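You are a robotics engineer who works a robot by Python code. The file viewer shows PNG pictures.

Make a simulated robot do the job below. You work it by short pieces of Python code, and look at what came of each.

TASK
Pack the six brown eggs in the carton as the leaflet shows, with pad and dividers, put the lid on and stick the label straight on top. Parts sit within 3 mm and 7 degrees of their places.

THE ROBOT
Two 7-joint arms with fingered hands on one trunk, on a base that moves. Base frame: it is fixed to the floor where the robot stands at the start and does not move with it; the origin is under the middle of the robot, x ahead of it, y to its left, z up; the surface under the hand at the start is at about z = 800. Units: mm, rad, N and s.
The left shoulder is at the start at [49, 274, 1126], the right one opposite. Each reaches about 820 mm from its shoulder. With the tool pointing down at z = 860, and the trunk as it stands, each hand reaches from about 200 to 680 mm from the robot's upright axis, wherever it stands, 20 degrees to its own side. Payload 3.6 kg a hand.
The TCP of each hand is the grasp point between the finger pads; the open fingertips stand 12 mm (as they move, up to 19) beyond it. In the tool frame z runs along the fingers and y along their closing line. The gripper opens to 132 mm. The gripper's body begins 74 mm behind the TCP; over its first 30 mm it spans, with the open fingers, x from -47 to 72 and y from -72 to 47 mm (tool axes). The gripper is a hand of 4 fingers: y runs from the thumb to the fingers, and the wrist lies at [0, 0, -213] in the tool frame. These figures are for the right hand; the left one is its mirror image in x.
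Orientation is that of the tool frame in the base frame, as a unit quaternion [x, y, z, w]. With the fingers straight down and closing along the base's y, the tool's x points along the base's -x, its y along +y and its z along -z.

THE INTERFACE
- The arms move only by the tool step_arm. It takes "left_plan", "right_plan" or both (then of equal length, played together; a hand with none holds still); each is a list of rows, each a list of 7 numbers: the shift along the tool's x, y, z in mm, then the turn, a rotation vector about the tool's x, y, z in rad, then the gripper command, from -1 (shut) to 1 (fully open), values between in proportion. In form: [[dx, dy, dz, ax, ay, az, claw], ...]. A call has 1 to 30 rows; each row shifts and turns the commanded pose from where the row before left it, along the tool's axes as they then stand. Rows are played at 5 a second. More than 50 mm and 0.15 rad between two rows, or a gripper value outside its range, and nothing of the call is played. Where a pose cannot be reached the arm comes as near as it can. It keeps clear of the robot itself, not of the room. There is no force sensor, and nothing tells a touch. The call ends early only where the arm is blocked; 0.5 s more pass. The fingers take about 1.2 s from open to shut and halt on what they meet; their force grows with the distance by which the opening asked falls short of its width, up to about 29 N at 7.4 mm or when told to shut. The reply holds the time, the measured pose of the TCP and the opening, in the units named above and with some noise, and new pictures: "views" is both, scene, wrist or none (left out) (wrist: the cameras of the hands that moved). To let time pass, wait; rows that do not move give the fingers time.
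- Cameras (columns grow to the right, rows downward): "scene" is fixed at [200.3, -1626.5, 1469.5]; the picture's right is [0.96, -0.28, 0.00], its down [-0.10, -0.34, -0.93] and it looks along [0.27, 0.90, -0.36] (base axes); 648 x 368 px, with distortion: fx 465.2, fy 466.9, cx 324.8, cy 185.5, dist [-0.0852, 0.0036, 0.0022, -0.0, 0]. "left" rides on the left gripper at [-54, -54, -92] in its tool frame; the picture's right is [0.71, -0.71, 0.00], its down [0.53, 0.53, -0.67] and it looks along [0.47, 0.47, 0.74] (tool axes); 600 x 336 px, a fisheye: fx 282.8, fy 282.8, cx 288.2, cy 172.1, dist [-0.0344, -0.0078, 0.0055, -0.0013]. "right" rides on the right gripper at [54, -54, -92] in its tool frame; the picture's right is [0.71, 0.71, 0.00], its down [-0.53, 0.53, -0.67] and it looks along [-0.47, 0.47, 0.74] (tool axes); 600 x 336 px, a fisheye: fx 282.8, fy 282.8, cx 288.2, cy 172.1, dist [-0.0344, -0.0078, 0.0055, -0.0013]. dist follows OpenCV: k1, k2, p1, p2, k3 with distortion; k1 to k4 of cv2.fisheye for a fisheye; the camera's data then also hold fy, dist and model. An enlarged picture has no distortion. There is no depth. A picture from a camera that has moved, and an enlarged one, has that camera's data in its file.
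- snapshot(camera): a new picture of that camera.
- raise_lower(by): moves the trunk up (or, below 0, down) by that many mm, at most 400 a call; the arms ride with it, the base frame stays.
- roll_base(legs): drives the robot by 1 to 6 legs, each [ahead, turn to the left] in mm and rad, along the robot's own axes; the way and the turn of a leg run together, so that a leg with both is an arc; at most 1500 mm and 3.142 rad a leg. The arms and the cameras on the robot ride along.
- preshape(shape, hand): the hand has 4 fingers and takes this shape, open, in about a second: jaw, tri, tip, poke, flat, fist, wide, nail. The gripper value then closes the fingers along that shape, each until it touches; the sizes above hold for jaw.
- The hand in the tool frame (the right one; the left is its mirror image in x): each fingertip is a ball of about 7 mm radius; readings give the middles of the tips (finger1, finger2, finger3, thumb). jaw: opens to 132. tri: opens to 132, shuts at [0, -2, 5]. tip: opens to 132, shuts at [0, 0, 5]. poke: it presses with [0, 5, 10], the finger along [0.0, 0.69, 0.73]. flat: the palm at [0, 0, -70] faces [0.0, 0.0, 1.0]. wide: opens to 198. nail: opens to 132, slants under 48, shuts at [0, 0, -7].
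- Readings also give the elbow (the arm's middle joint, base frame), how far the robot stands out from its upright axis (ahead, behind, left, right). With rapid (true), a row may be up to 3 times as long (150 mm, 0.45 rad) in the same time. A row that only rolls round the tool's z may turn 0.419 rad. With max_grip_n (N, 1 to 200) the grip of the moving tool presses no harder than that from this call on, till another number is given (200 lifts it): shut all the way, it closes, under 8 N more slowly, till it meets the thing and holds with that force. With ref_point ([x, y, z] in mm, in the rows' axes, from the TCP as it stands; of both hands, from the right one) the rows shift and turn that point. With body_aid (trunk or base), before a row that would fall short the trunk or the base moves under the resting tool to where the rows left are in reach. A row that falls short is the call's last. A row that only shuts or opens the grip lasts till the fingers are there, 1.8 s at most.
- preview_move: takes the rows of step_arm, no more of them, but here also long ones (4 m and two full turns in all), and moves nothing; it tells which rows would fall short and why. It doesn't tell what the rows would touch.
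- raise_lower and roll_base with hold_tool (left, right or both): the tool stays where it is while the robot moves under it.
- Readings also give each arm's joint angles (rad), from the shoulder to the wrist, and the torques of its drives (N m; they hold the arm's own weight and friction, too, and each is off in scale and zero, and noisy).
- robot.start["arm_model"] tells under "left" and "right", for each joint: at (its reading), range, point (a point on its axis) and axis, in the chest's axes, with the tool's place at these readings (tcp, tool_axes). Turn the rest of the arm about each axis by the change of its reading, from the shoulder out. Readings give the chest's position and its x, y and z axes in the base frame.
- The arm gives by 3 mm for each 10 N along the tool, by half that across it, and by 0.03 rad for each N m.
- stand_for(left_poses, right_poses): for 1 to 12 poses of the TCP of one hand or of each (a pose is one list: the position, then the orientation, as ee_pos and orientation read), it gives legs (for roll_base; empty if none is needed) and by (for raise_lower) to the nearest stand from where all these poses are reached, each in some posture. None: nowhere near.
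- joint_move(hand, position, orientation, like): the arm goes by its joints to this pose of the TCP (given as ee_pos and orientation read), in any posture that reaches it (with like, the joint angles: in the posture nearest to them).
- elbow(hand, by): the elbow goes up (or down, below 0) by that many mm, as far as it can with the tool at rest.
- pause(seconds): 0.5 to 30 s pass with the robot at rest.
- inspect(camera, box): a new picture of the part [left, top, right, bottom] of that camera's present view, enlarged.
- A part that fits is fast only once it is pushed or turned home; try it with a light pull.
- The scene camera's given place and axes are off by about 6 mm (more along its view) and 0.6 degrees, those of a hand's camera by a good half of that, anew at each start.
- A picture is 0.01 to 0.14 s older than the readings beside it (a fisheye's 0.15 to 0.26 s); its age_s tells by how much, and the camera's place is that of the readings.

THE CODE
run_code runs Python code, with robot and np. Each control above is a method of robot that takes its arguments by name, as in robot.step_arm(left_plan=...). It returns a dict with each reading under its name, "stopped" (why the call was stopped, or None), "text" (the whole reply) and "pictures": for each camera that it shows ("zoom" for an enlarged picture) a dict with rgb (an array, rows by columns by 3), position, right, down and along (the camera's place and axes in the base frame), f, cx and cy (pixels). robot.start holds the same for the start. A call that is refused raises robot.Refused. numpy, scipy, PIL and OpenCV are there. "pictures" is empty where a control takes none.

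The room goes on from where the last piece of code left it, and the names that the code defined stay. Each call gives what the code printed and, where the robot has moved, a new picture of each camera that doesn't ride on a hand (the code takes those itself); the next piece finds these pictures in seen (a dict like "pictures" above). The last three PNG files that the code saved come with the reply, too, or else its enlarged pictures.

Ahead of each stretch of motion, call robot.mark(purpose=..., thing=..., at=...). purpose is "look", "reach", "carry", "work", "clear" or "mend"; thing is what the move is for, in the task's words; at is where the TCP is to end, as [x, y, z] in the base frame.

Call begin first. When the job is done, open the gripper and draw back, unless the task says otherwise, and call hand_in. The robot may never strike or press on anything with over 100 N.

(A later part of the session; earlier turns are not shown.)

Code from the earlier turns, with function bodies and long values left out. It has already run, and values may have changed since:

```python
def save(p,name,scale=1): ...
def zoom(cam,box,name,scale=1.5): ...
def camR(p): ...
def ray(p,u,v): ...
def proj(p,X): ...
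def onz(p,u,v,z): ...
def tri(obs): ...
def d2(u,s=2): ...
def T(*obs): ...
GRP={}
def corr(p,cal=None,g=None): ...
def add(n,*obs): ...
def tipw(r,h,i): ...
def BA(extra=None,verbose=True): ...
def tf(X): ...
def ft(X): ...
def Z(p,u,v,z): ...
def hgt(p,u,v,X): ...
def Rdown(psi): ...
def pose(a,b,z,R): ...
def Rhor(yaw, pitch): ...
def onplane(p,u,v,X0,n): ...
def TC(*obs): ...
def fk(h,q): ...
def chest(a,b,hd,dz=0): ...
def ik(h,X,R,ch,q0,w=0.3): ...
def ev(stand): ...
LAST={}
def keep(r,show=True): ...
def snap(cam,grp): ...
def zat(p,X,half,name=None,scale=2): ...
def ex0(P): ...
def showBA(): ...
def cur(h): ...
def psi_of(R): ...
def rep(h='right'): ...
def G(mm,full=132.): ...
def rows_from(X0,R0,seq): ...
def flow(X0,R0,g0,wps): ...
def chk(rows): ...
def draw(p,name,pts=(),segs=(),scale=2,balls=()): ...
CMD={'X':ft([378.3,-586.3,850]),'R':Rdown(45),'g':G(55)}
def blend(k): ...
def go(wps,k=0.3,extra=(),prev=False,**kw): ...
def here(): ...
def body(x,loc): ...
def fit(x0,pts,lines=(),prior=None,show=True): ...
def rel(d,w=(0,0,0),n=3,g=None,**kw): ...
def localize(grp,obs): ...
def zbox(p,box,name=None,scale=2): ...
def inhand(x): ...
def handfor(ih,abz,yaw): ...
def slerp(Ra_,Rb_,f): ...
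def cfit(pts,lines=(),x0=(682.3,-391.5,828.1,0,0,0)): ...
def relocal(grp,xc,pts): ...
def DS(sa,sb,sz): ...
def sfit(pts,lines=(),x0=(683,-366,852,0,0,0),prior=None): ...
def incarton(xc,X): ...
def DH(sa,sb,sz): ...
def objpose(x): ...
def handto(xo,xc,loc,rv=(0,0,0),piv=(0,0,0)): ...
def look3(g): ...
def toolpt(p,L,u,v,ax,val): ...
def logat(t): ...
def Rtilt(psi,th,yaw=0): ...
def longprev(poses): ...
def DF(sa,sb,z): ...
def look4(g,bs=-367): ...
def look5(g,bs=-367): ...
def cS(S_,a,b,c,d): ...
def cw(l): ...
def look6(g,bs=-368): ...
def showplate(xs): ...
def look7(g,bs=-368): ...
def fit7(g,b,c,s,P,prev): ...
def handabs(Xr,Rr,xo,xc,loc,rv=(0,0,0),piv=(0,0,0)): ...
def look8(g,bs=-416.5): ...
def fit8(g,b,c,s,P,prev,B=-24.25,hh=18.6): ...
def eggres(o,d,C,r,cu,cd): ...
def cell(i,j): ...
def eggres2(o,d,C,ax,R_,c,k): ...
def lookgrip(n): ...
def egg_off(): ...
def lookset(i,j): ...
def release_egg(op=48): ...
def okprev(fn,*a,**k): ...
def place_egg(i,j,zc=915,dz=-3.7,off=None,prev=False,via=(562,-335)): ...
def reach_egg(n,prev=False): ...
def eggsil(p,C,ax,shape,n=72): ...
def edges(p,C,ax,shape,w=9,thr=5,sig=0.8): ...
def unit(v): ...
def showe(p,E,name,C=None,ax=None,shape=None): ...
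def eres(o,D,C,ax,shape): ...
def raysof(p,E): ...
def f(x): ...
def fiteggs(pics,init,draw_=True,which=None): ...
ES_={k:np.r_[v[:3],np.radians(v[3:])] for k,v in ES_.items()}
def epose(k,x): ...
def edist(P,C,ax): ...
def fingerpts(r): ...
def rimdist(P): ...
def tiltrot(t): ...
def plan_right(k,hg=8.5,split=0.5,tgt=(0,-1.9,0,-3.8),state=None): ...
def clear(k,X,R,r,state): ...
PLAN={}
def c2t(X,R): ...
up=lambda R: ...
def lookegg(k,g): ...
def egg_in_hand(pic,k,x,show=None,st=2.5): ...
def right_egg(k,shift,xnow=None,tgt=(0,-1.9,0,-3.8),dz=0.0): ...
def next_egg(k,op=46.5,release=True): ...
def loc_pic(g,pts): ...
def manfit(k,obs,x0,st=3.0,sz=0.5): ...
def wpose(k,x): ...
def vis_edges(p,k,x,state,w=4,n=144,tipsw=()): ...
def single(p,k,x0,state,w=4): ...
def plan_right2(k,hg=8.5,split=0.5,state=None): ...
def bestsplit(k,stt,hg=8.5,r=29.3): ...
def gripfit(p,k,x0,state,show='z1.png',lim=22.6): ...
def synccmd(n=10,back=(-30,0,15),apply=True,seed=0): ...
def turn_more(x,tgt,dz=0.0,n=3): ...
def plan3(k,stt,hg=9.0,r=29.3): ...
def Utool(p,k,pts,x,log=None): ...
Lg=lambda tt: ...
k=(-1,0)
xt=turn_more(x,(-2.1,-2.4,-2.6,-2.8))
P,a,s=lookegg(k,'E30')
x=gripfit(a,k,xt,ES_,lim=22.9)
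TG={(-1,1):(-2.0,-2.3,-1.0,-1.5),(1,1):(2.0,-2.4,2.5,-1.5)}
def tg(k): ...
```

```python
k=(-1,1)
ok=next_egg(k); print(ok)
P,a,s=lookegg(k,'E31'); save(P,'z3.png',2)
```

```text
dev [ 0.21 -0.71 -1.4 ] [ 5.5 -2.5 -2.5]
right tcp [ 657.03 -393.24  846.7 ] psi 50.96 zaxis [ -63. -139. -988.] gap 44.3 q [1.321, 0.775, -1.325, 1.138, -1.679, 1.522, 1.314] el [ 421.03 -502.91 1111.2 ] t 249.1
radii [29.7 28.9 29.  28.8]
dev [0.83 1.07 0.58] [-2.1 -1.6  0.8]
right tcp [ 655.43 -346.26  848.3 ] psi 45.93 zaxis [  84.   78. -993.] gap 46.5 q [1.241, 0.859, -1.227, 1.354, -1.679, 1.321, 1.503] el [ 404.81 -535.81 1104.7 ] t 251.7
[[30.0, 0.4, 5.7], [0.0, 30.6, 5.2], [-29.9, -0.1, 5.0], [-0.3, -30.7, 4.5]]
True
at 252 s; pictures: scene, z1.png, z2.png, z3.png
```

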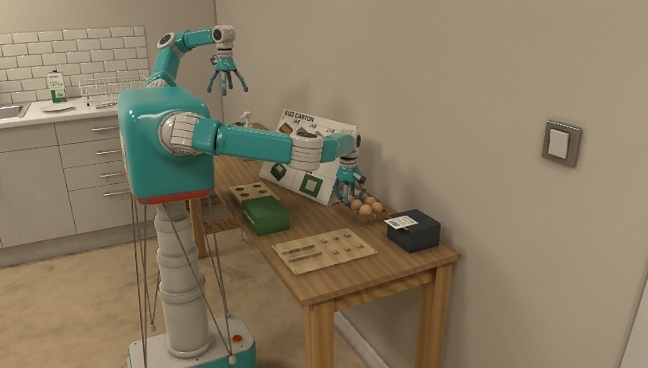

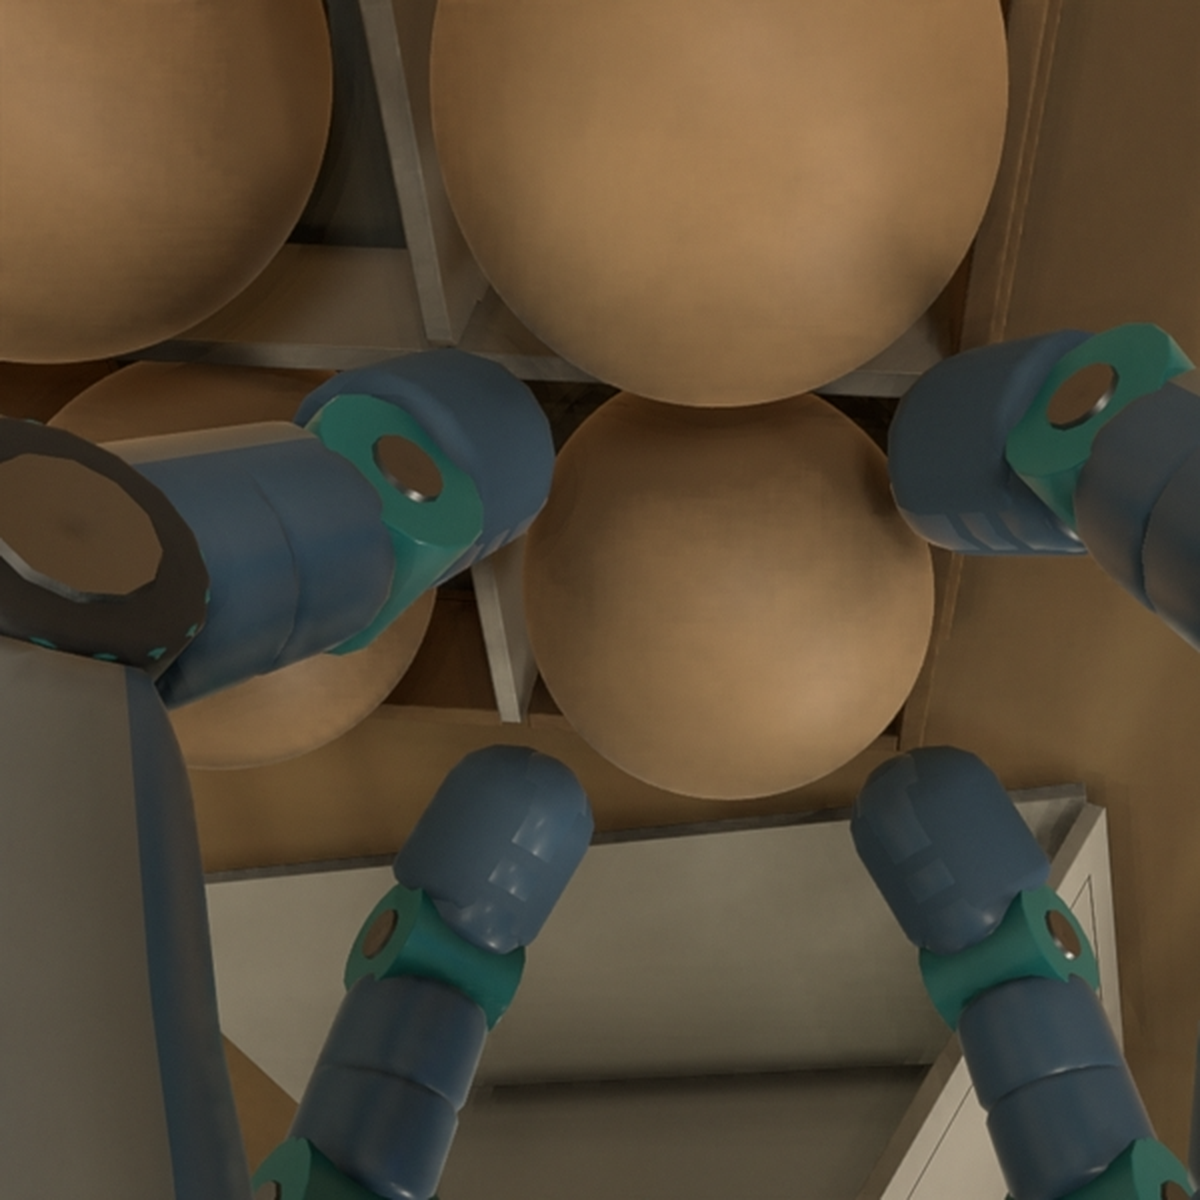

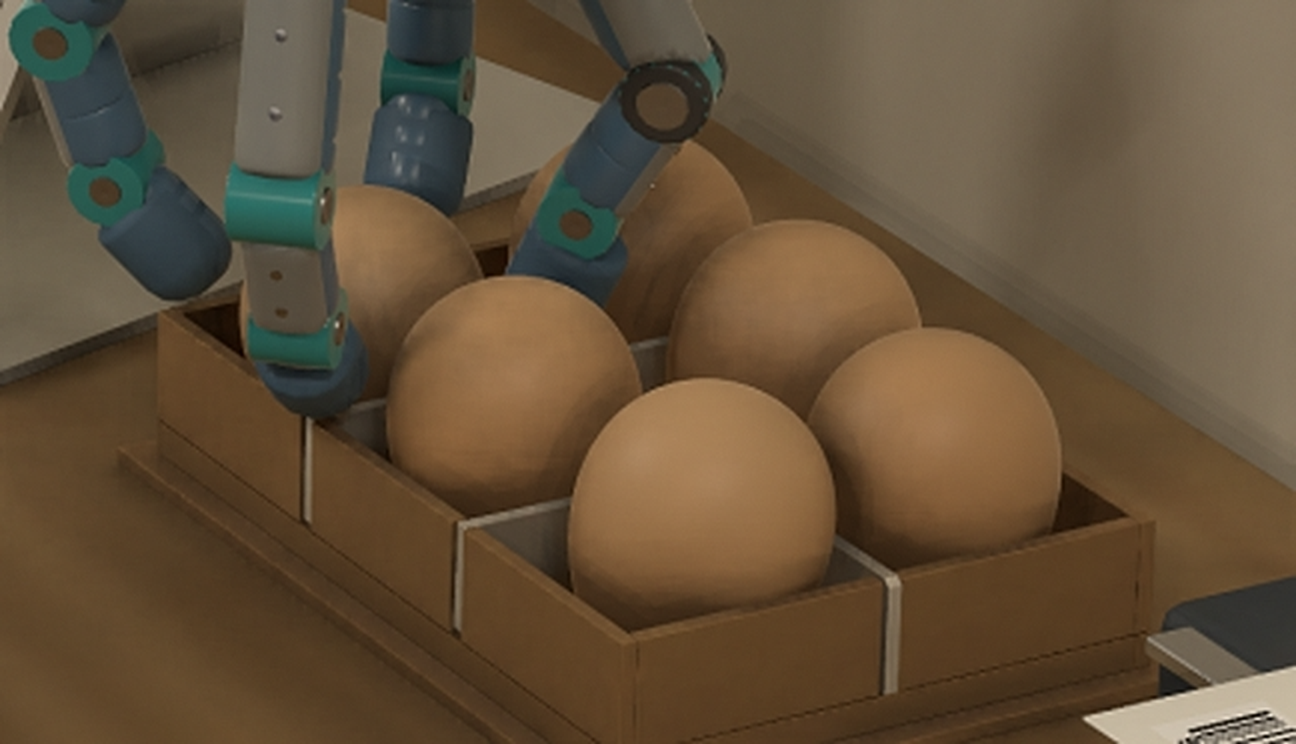

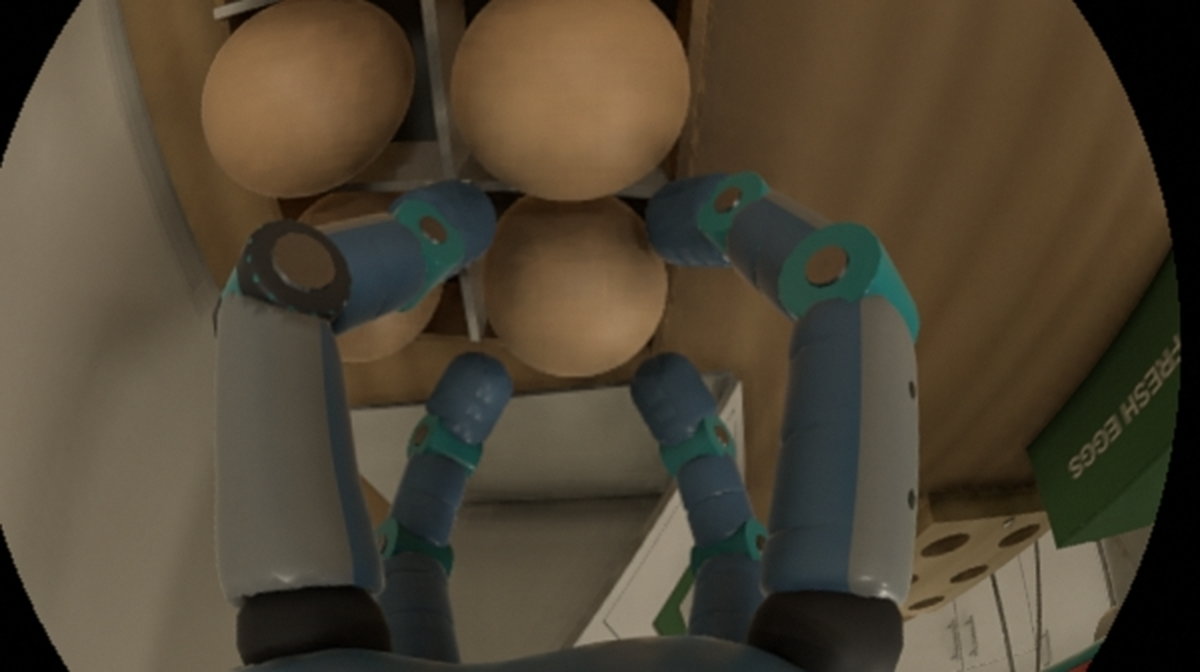

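```python
loc_pic('E31',[(a,511,722,(0,74.35,0)),(a,441,343,(0,22.8,0))])
x=gripfit(a,k,ES_[k],ES_,lim=20)
tips=np.array([tipw(LAST,'right',i) for i in range(4)])
c=corr(a); print(GRP['E31'], tf(GRP['E31'][:3]))
C,e=epose(k,x); print(cw(C+4.8*e), tf(tips.mean(0)), up(CMD['R']))
d=cw(C+4.8*e)+9*up(CMD['R'])-tf(tips.mean(0)); print('shift',d)
```

```text
loc [-0.19  1.25  1.84  0.98  0.08  0.52] [ 0.7  0.6 -0.5  0.1]
(-1, 1) off [-2.31 -1.7  -0.89] tilt [-5.9 -5.4] sd [4.5 5.1] n 39
[-0.19  1.25  1.84  0.98  0.08  0.52] [0.03 1.26 1.84]
[ 655.43 -346.09  831.96] [ 655.86 -345.79  843.24] [-0.08 -0.08  0.99]
shift [-1.17 -1.   -2.34]
at 252 s; pictures: z1.png
```

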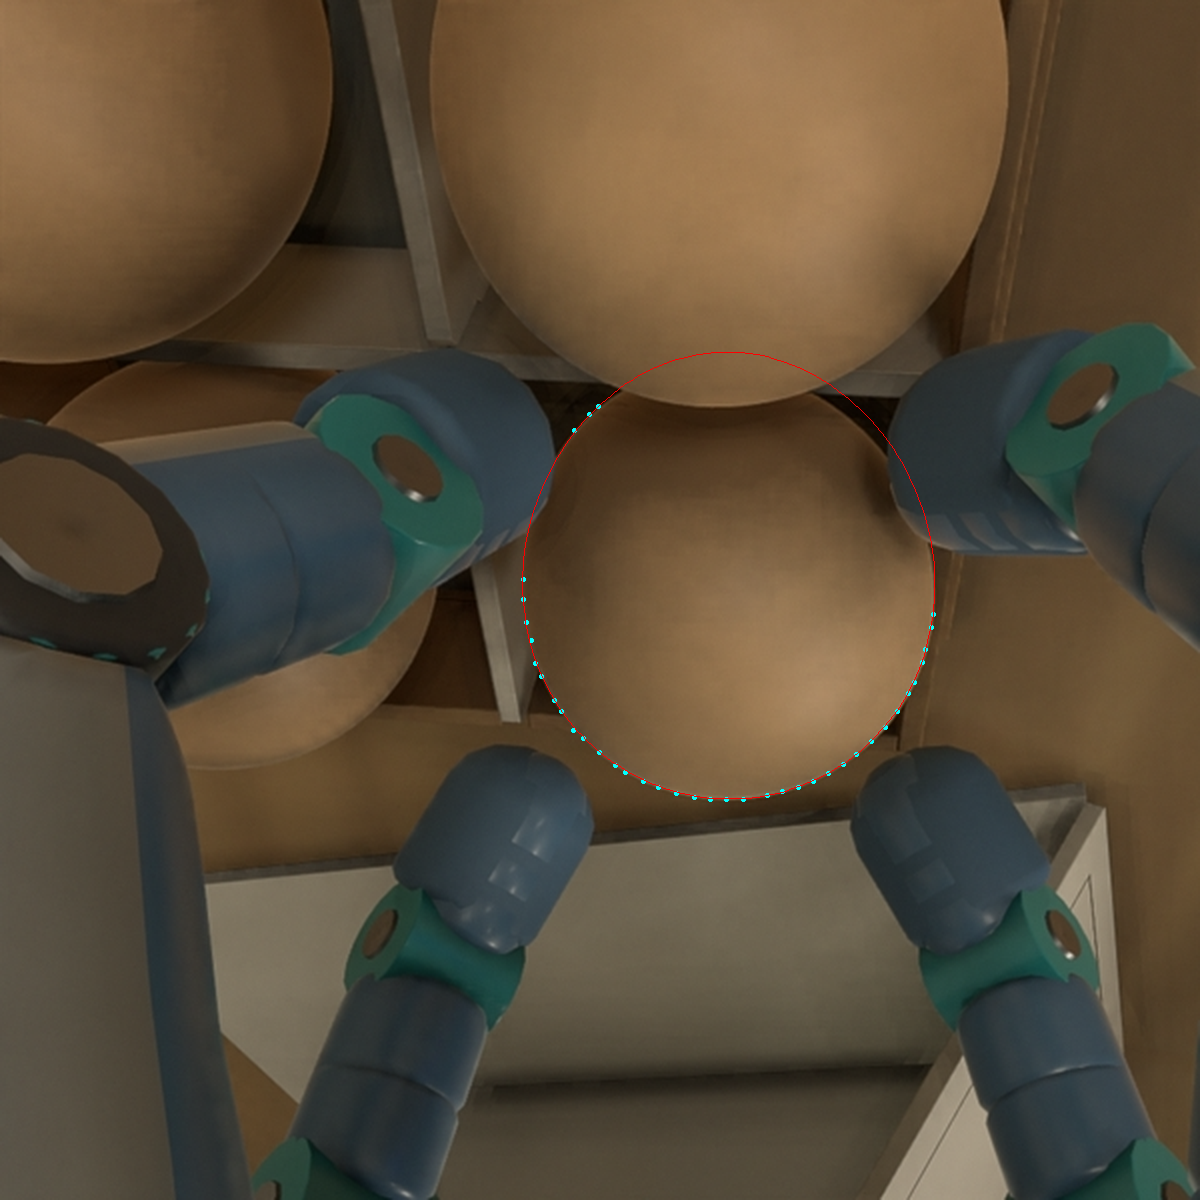

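```python
xt=right_egg(k,(-0.6,-0.4,0),tgt=(-2.0,-2.3,-1.5,-2.0))
P,a,s=lookegg(k,'E32'); save(P,'z3.png',2)
```

```text
dev [0.7  0.73 0.31] [-1.5 -1.2  0.5]
right tcp [ 654.95 -346.68  848.2 ] psi 45.93 zaxis [  84.   78. -993.] gap 35.3 q [1.239, 0.86, -1.229, 1.358, -1.679, 1.321, 1.504] el [ 406.51 -533.06 1104.7 ] t 253.0
[[23.9, 0.4, 5.0], [0.2, 24.3, 5.0], [-24.1, -0.8, 4.8], [-0.2, -22.6, 4.8]]
dev [ 0.54 -0.58  1.14] [ 5.5 -0.2  0.1]
right tcp [ 658.05 -345.2   849.9 ] psi 45.72 zaxis [-115.  -67. -991.] gap 35.1 q [1.344, 0.668, -1.297, 1.037, -1.616, 1.553, 1.395] el [ 432.63 -473.88 1104.9 ] t 254.5
[[23.9, 0.4, 5.0], [0.2, 24.3, 5.0], [-24.1, -0.8, 4.8], [-0.2, -22.6, 4.8]]
at 255 s; pictures: scene, z1.png, z2.png, z3.png
```

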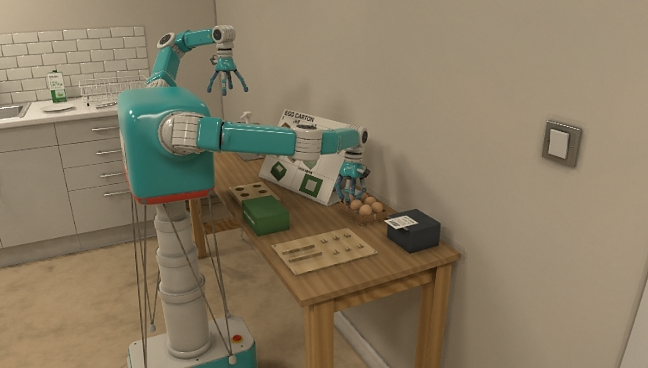

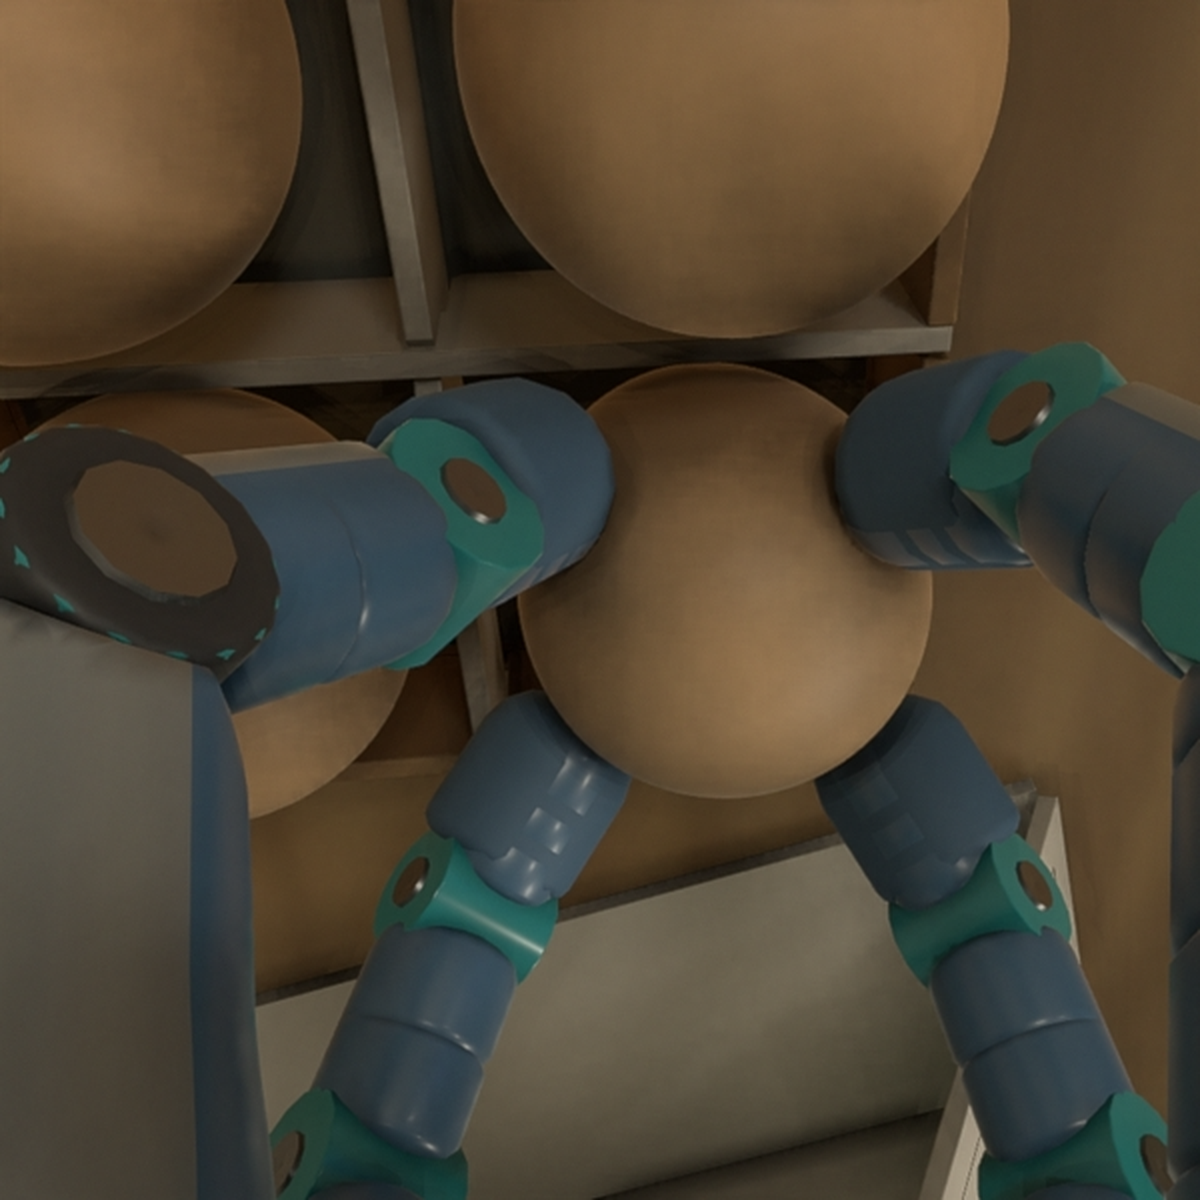

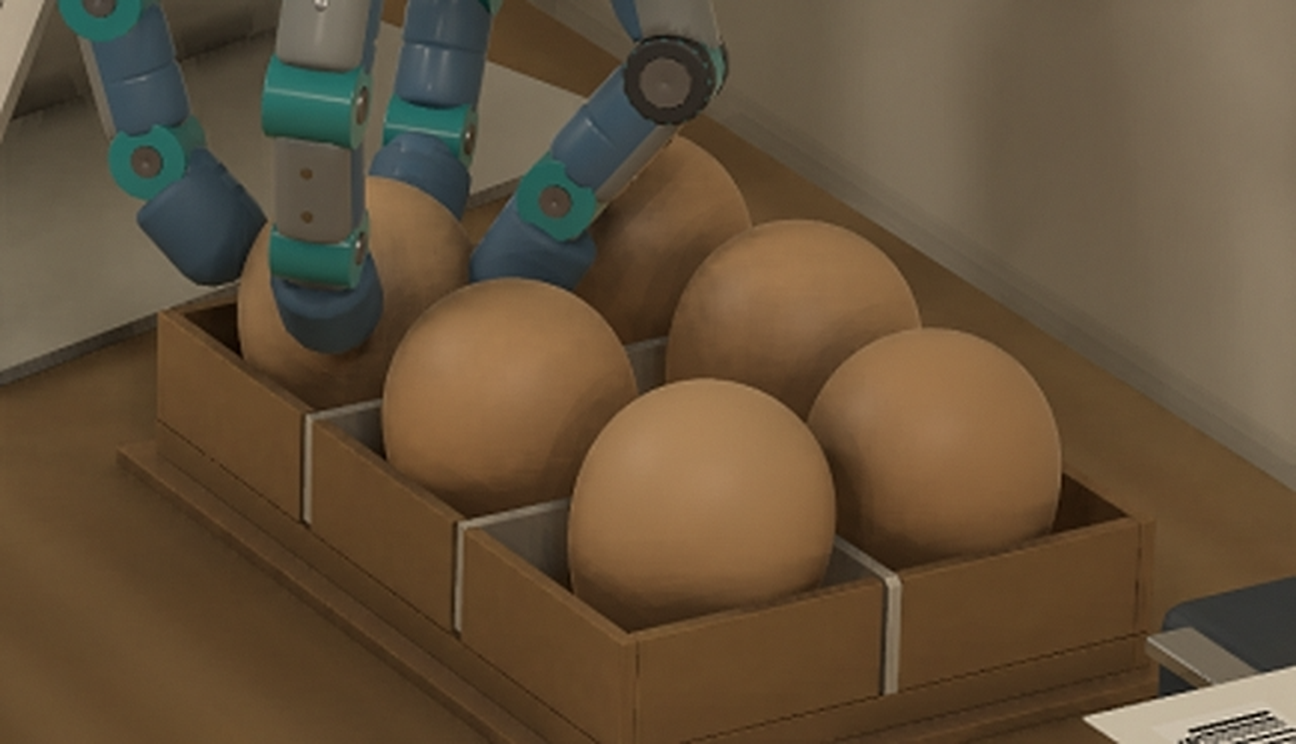

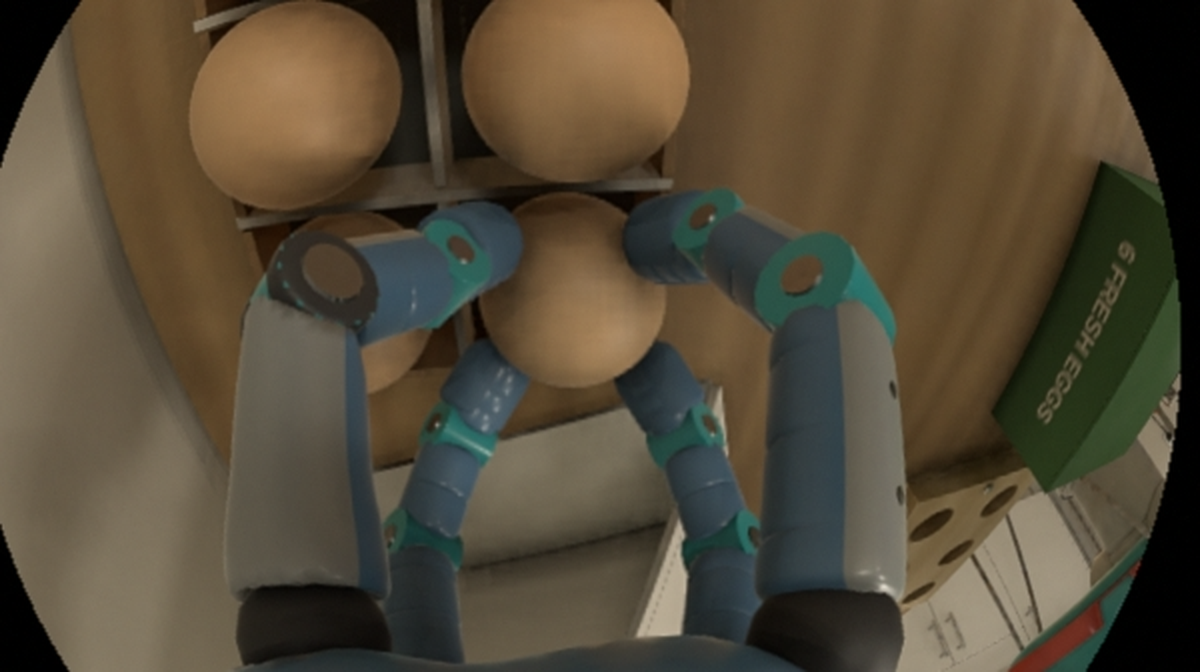

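```python
loc_pic('E32',[(a,423,362,(0,24.25,0)),(a,951,339,(-50.15,24.25,0)),(P,238,225,(50.15,24.25,0)),(P,194,27,(50.15,-24.25,0))])
x=gripfit(a,k,xt,ES_,lim=22.9)
x2=gripfit(a,k,np.r_[xt[:3],np.radians([-6,-6])],ES_,lim=22.9,show=None)
```

```text
loc [-1.44  0.92 -0.37  0.42  0.4   0.47] [ 0.6  1.  -0.6 -0.7  0.2  0.1  0.8  0.1]
(-1, 1) off [-2.33 -1.66  1.67] tilt [-4.5 -4.9] sd [0.7 0.9] n 44
(-1, 1) off [-2.32 -1.66  1.7 ] tilt [-4.6 -5. ] sd [0.7 0.8] n 44
at 255 s; pictures: z1.png
```

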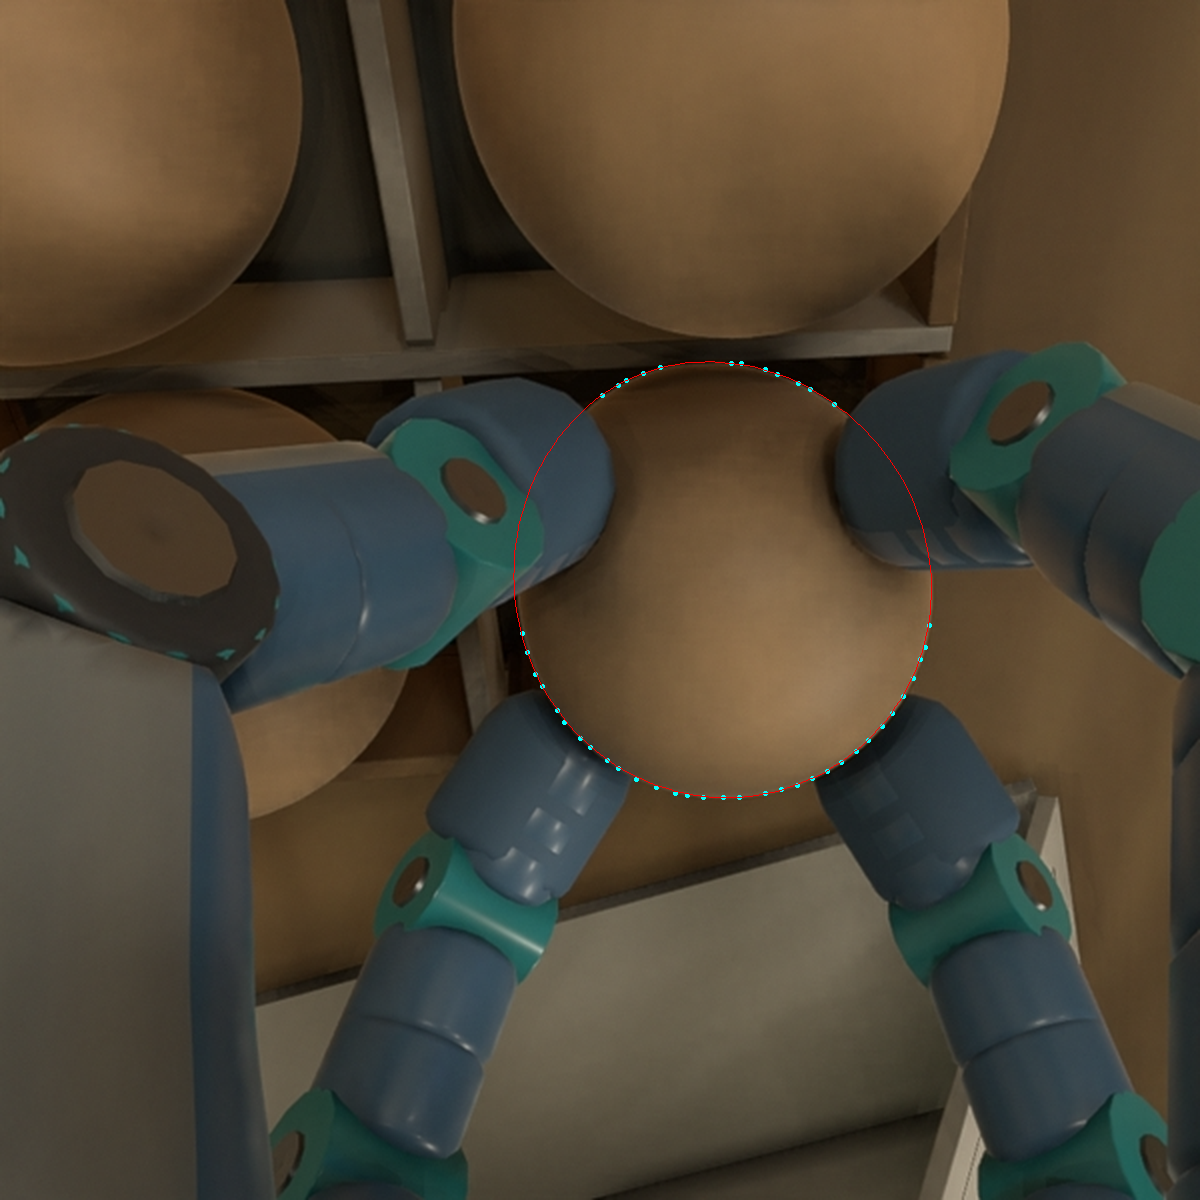

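```python
xt=turn_more(x,(-2.4,-2.3,-2.0,-1.8))
P,a,s=lookegg(k,'E33'); save(P,'z3.png',2)
b1=zat(P,ft(np.r_[cell(1,0)[:2],832]),75,None); b2=zat(P,ft(np.r_[cell(-1,0)[:2],832]),75,None)
```

```text
dev [ 0.23 -0.4  -0.03] [ 0.  -3.7  0.7]
right tcp [ 658.45 -344.66  848.6 ] psi 45.63 zaxis [-153. -127. -980.] gap 35.7 q [1.368, 0.611, -1.325, 0.948, -1.623, 1.604, 1.374] el [ 439.4  -454.36 1107.9 ] t 255.4
at 255 s; pictures: scene, z1.png, z2.png, z3.png
```

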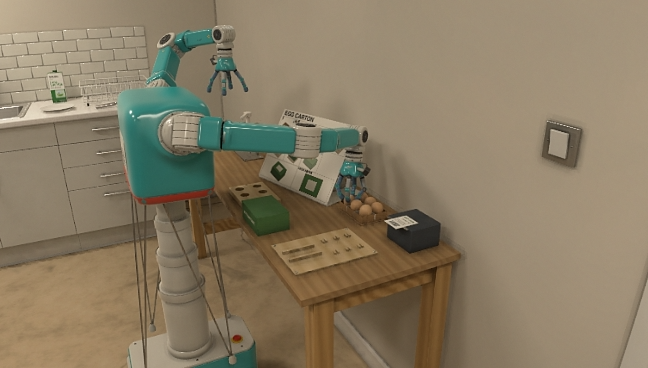

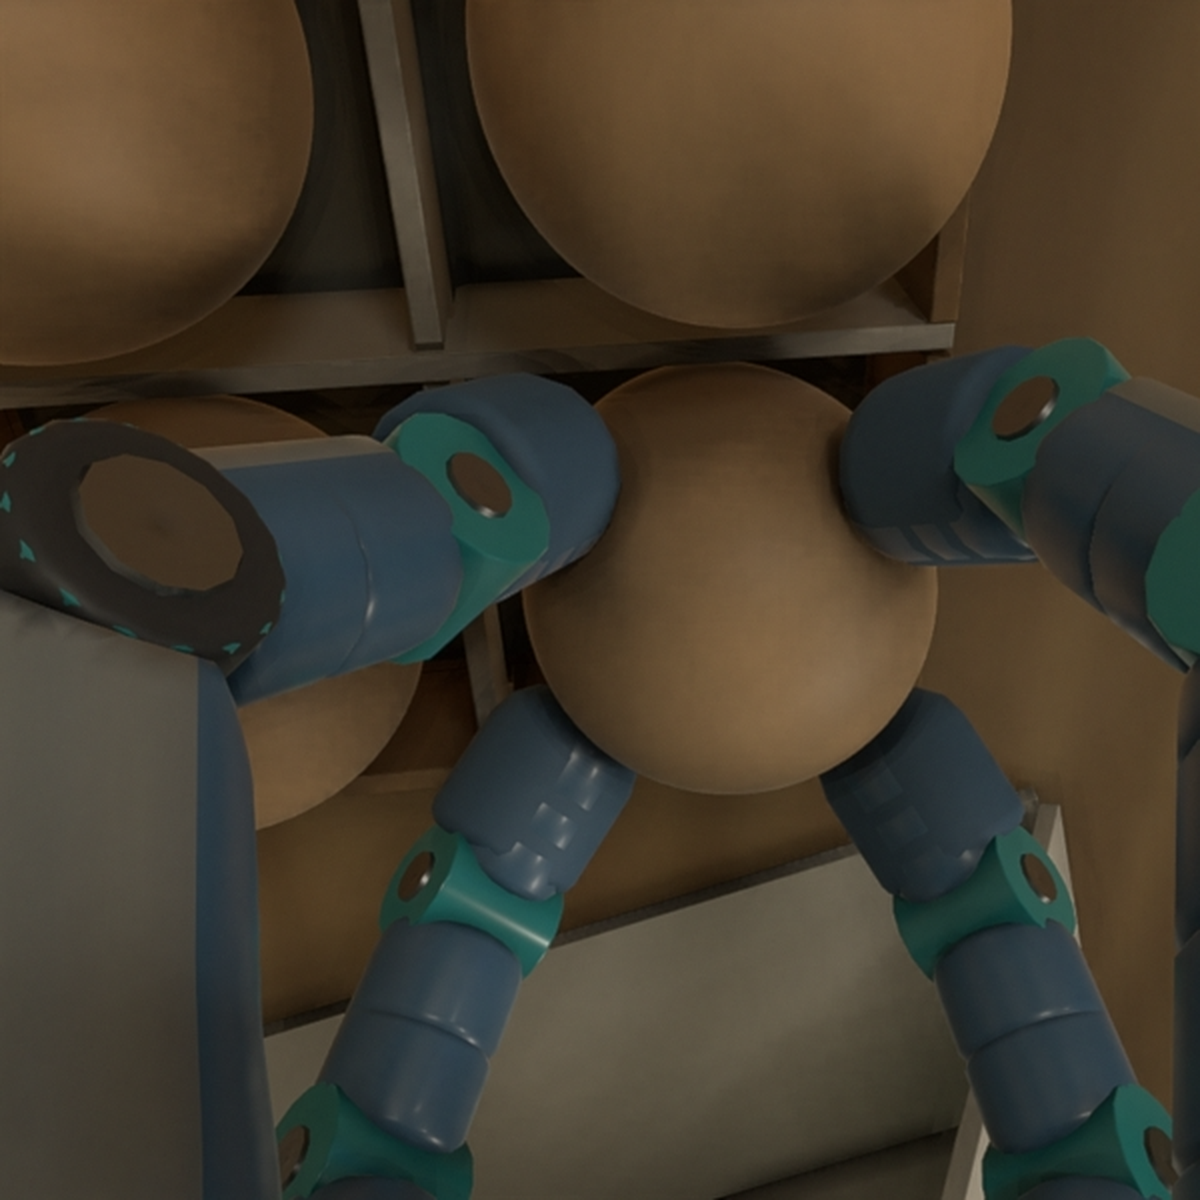

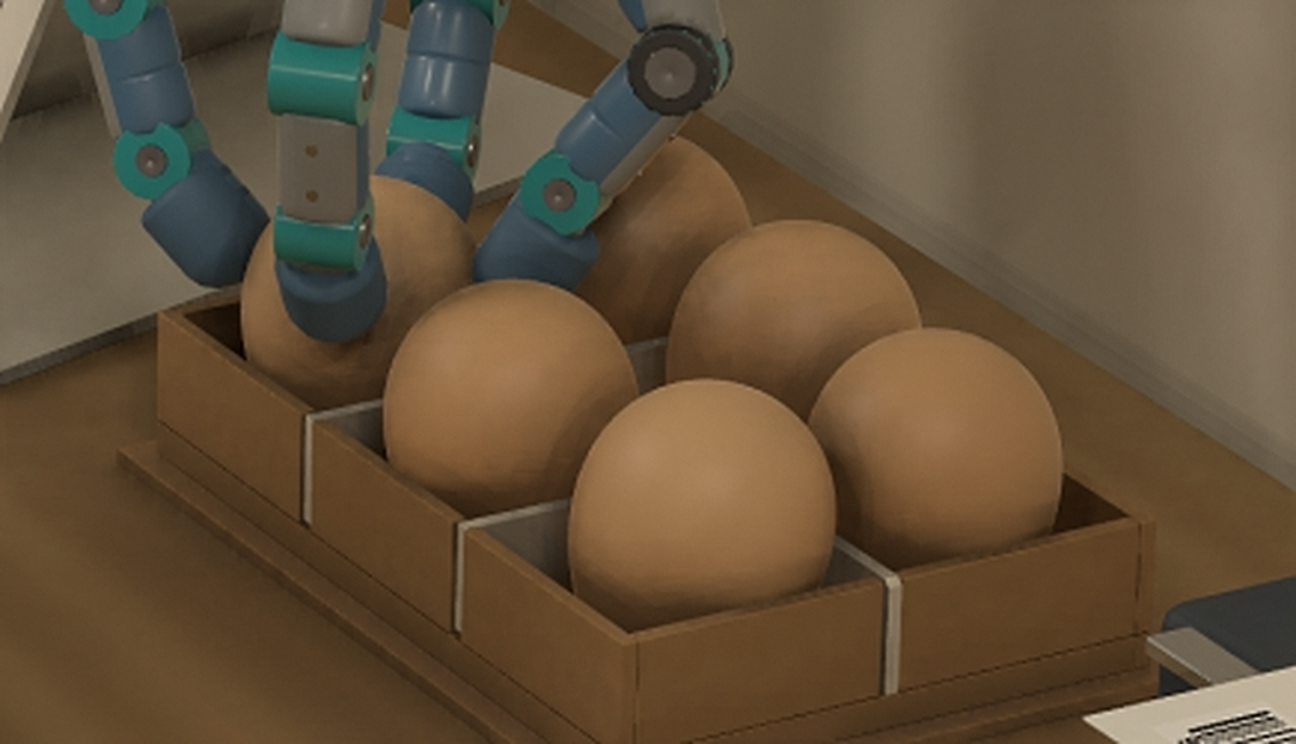

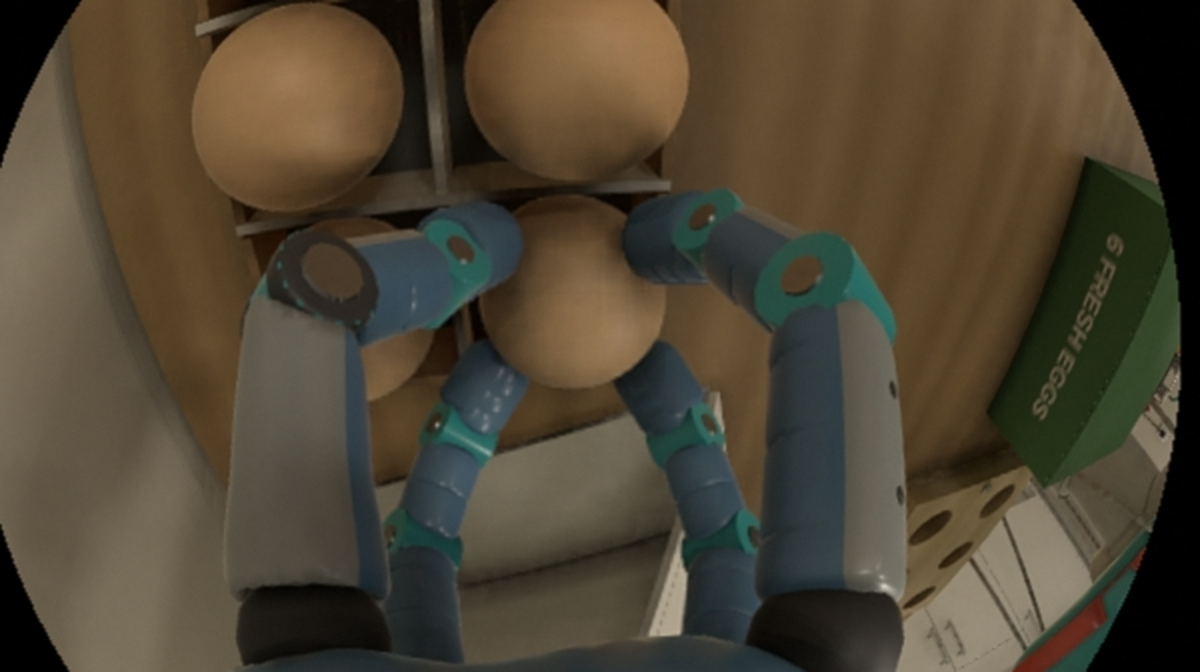

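```python
loc_pic('E33',[(a,431,366,(0,24.25,0)),(a,953,336,(-50.15,24.25,0)),(P,237,231,(50.15,24.25,0)),(P,196,31,(50.15,-24.25,0))])
x=gripfit(a,k,xt,ES_,lim=22.9)
ES_[k]=x.copy()
st=fiteggs([b1],ES_,which=[(1,0)],draw_=False); st=fiteggs([b2],ES_,which=[(-1,0)],draw_=False)
for kk,b_ in (((1,0),b1),((-1,0),b2)):
    r_=single(b_,kk,ES_[kk],ES_); print(kk,r_[0][:3],np.degrees(r_[0][3:5]),r_[0][5],r_[1:])
```

```text
loc [-0.85  0.85 -0.99  0.42  0.23  0.58] [ 1.1  1.  -1.7 -1.2  0.1  0.7  1.3 -0. ]
(-1, 1) off [-1.93 -2.24  1.72] tilt [-2.9 -2.6] sd [0.6 0.8] n 43
(1, 0) off [ 1.83 -2.38  1.65] |3.0| tilt deg [ 6.9 -5.4] |8.8| sd [0.8 0.7] at hole [-0.8 -0.3] [72] res 0.03
(-1, 0) off [-1.75 -3.27  2.04] |3.7| tilt deg [-13.6   5. ] |14.5| sd [1.3 1.4] at hole [ 3.5 -5.2] [34] res 0.03
(1, 0) [ 1.86 -2.37  1.55] [ 6.96 -5.4 ] 0.019176296742570268 (array([ 0.36, -0.93]), array([0.93, 0.36]), np.float64(7.545599485364669), np.float64(0.3612594000819409), np.float64(4.544033752467534), np.float64(0.34001302377327935), 139)
(-1, 0) [-1.8  -3.25  1.95] [-10.9    4.35] -0.015153395682282515 (array([0.92, 0.39]), array([-0.39,  0.92]), np.float64(-8.344420276787885), np.float64(0.9548542189810547), np.float64(8.256470756109291), np.float64(0.7330916538751256), 70)
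at 255 s; pictures: z1.png
```

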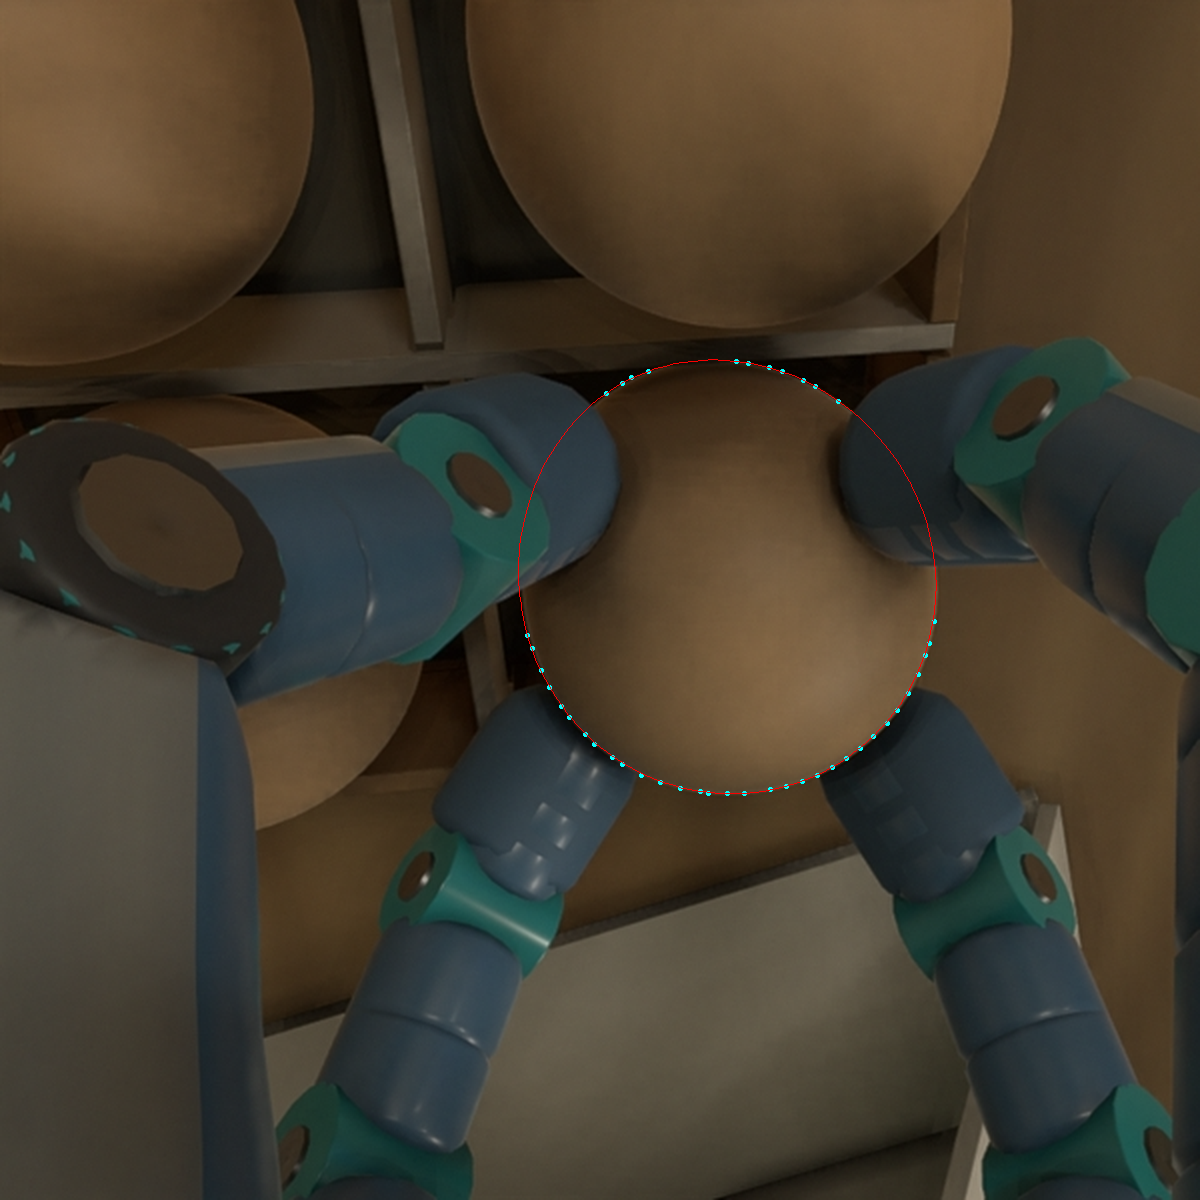

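```python
ES_[(1,0)]=np.r_[1.86,-2.37,1.55,np.radians([6.9,-5.4])]
k=(1,1); plan3(k,ES_)
ok=next_egg(k); print(ok)
P,a,s=lookegg(k,'E34'); save(P,'z3.png',2)
```

```text
(1, 1) clear 2.5 (4.5, np.float64(0.2), np.float64(0.5)) [[ 3.   6.  43.5  6.7  7.  10.  46.1 10.6]
 [ 5.2  8.9 10.5  6.4 12.   8.9  4.2  7.6]]
dev [-0.02 -1.27 -0.13] [ 0.  -3.7  0.7]
right tcp [ 658.2  -345.53  848.5 ] psi 45.63 zaxis [-153. -127. -980.] gap 44.7 q [1.367, 0.611, -1.325, 0.951, -1.625, 1.604, 1.375] el [ 439.75 -454.11 1107.  ] t 256.7
radii [29.7  29.2  29.   29.11]
dev [ 0.33 -0.41 -0.22] [ 1.1  1.9 -2.2]
right tcp [ 707.48 -347.57  848.  ] psi 50.37 zaxis [  21.   93. -995.] gap 46.2 q [1.321, 0.648, -1.222, 0.869, -1.593, 1.386, 1.15] el [ 431.74 -467.33 1101.9 ] t 259.2
[[29.4, 0.4, 4.9], [-0.4, 29.2, 4.8], [-29.0, -0.1, 4.5], [0.2, -29.6, 5.0]]
True
at 259 s; pictures: scene, z1.png, z2.png, z3.png
```

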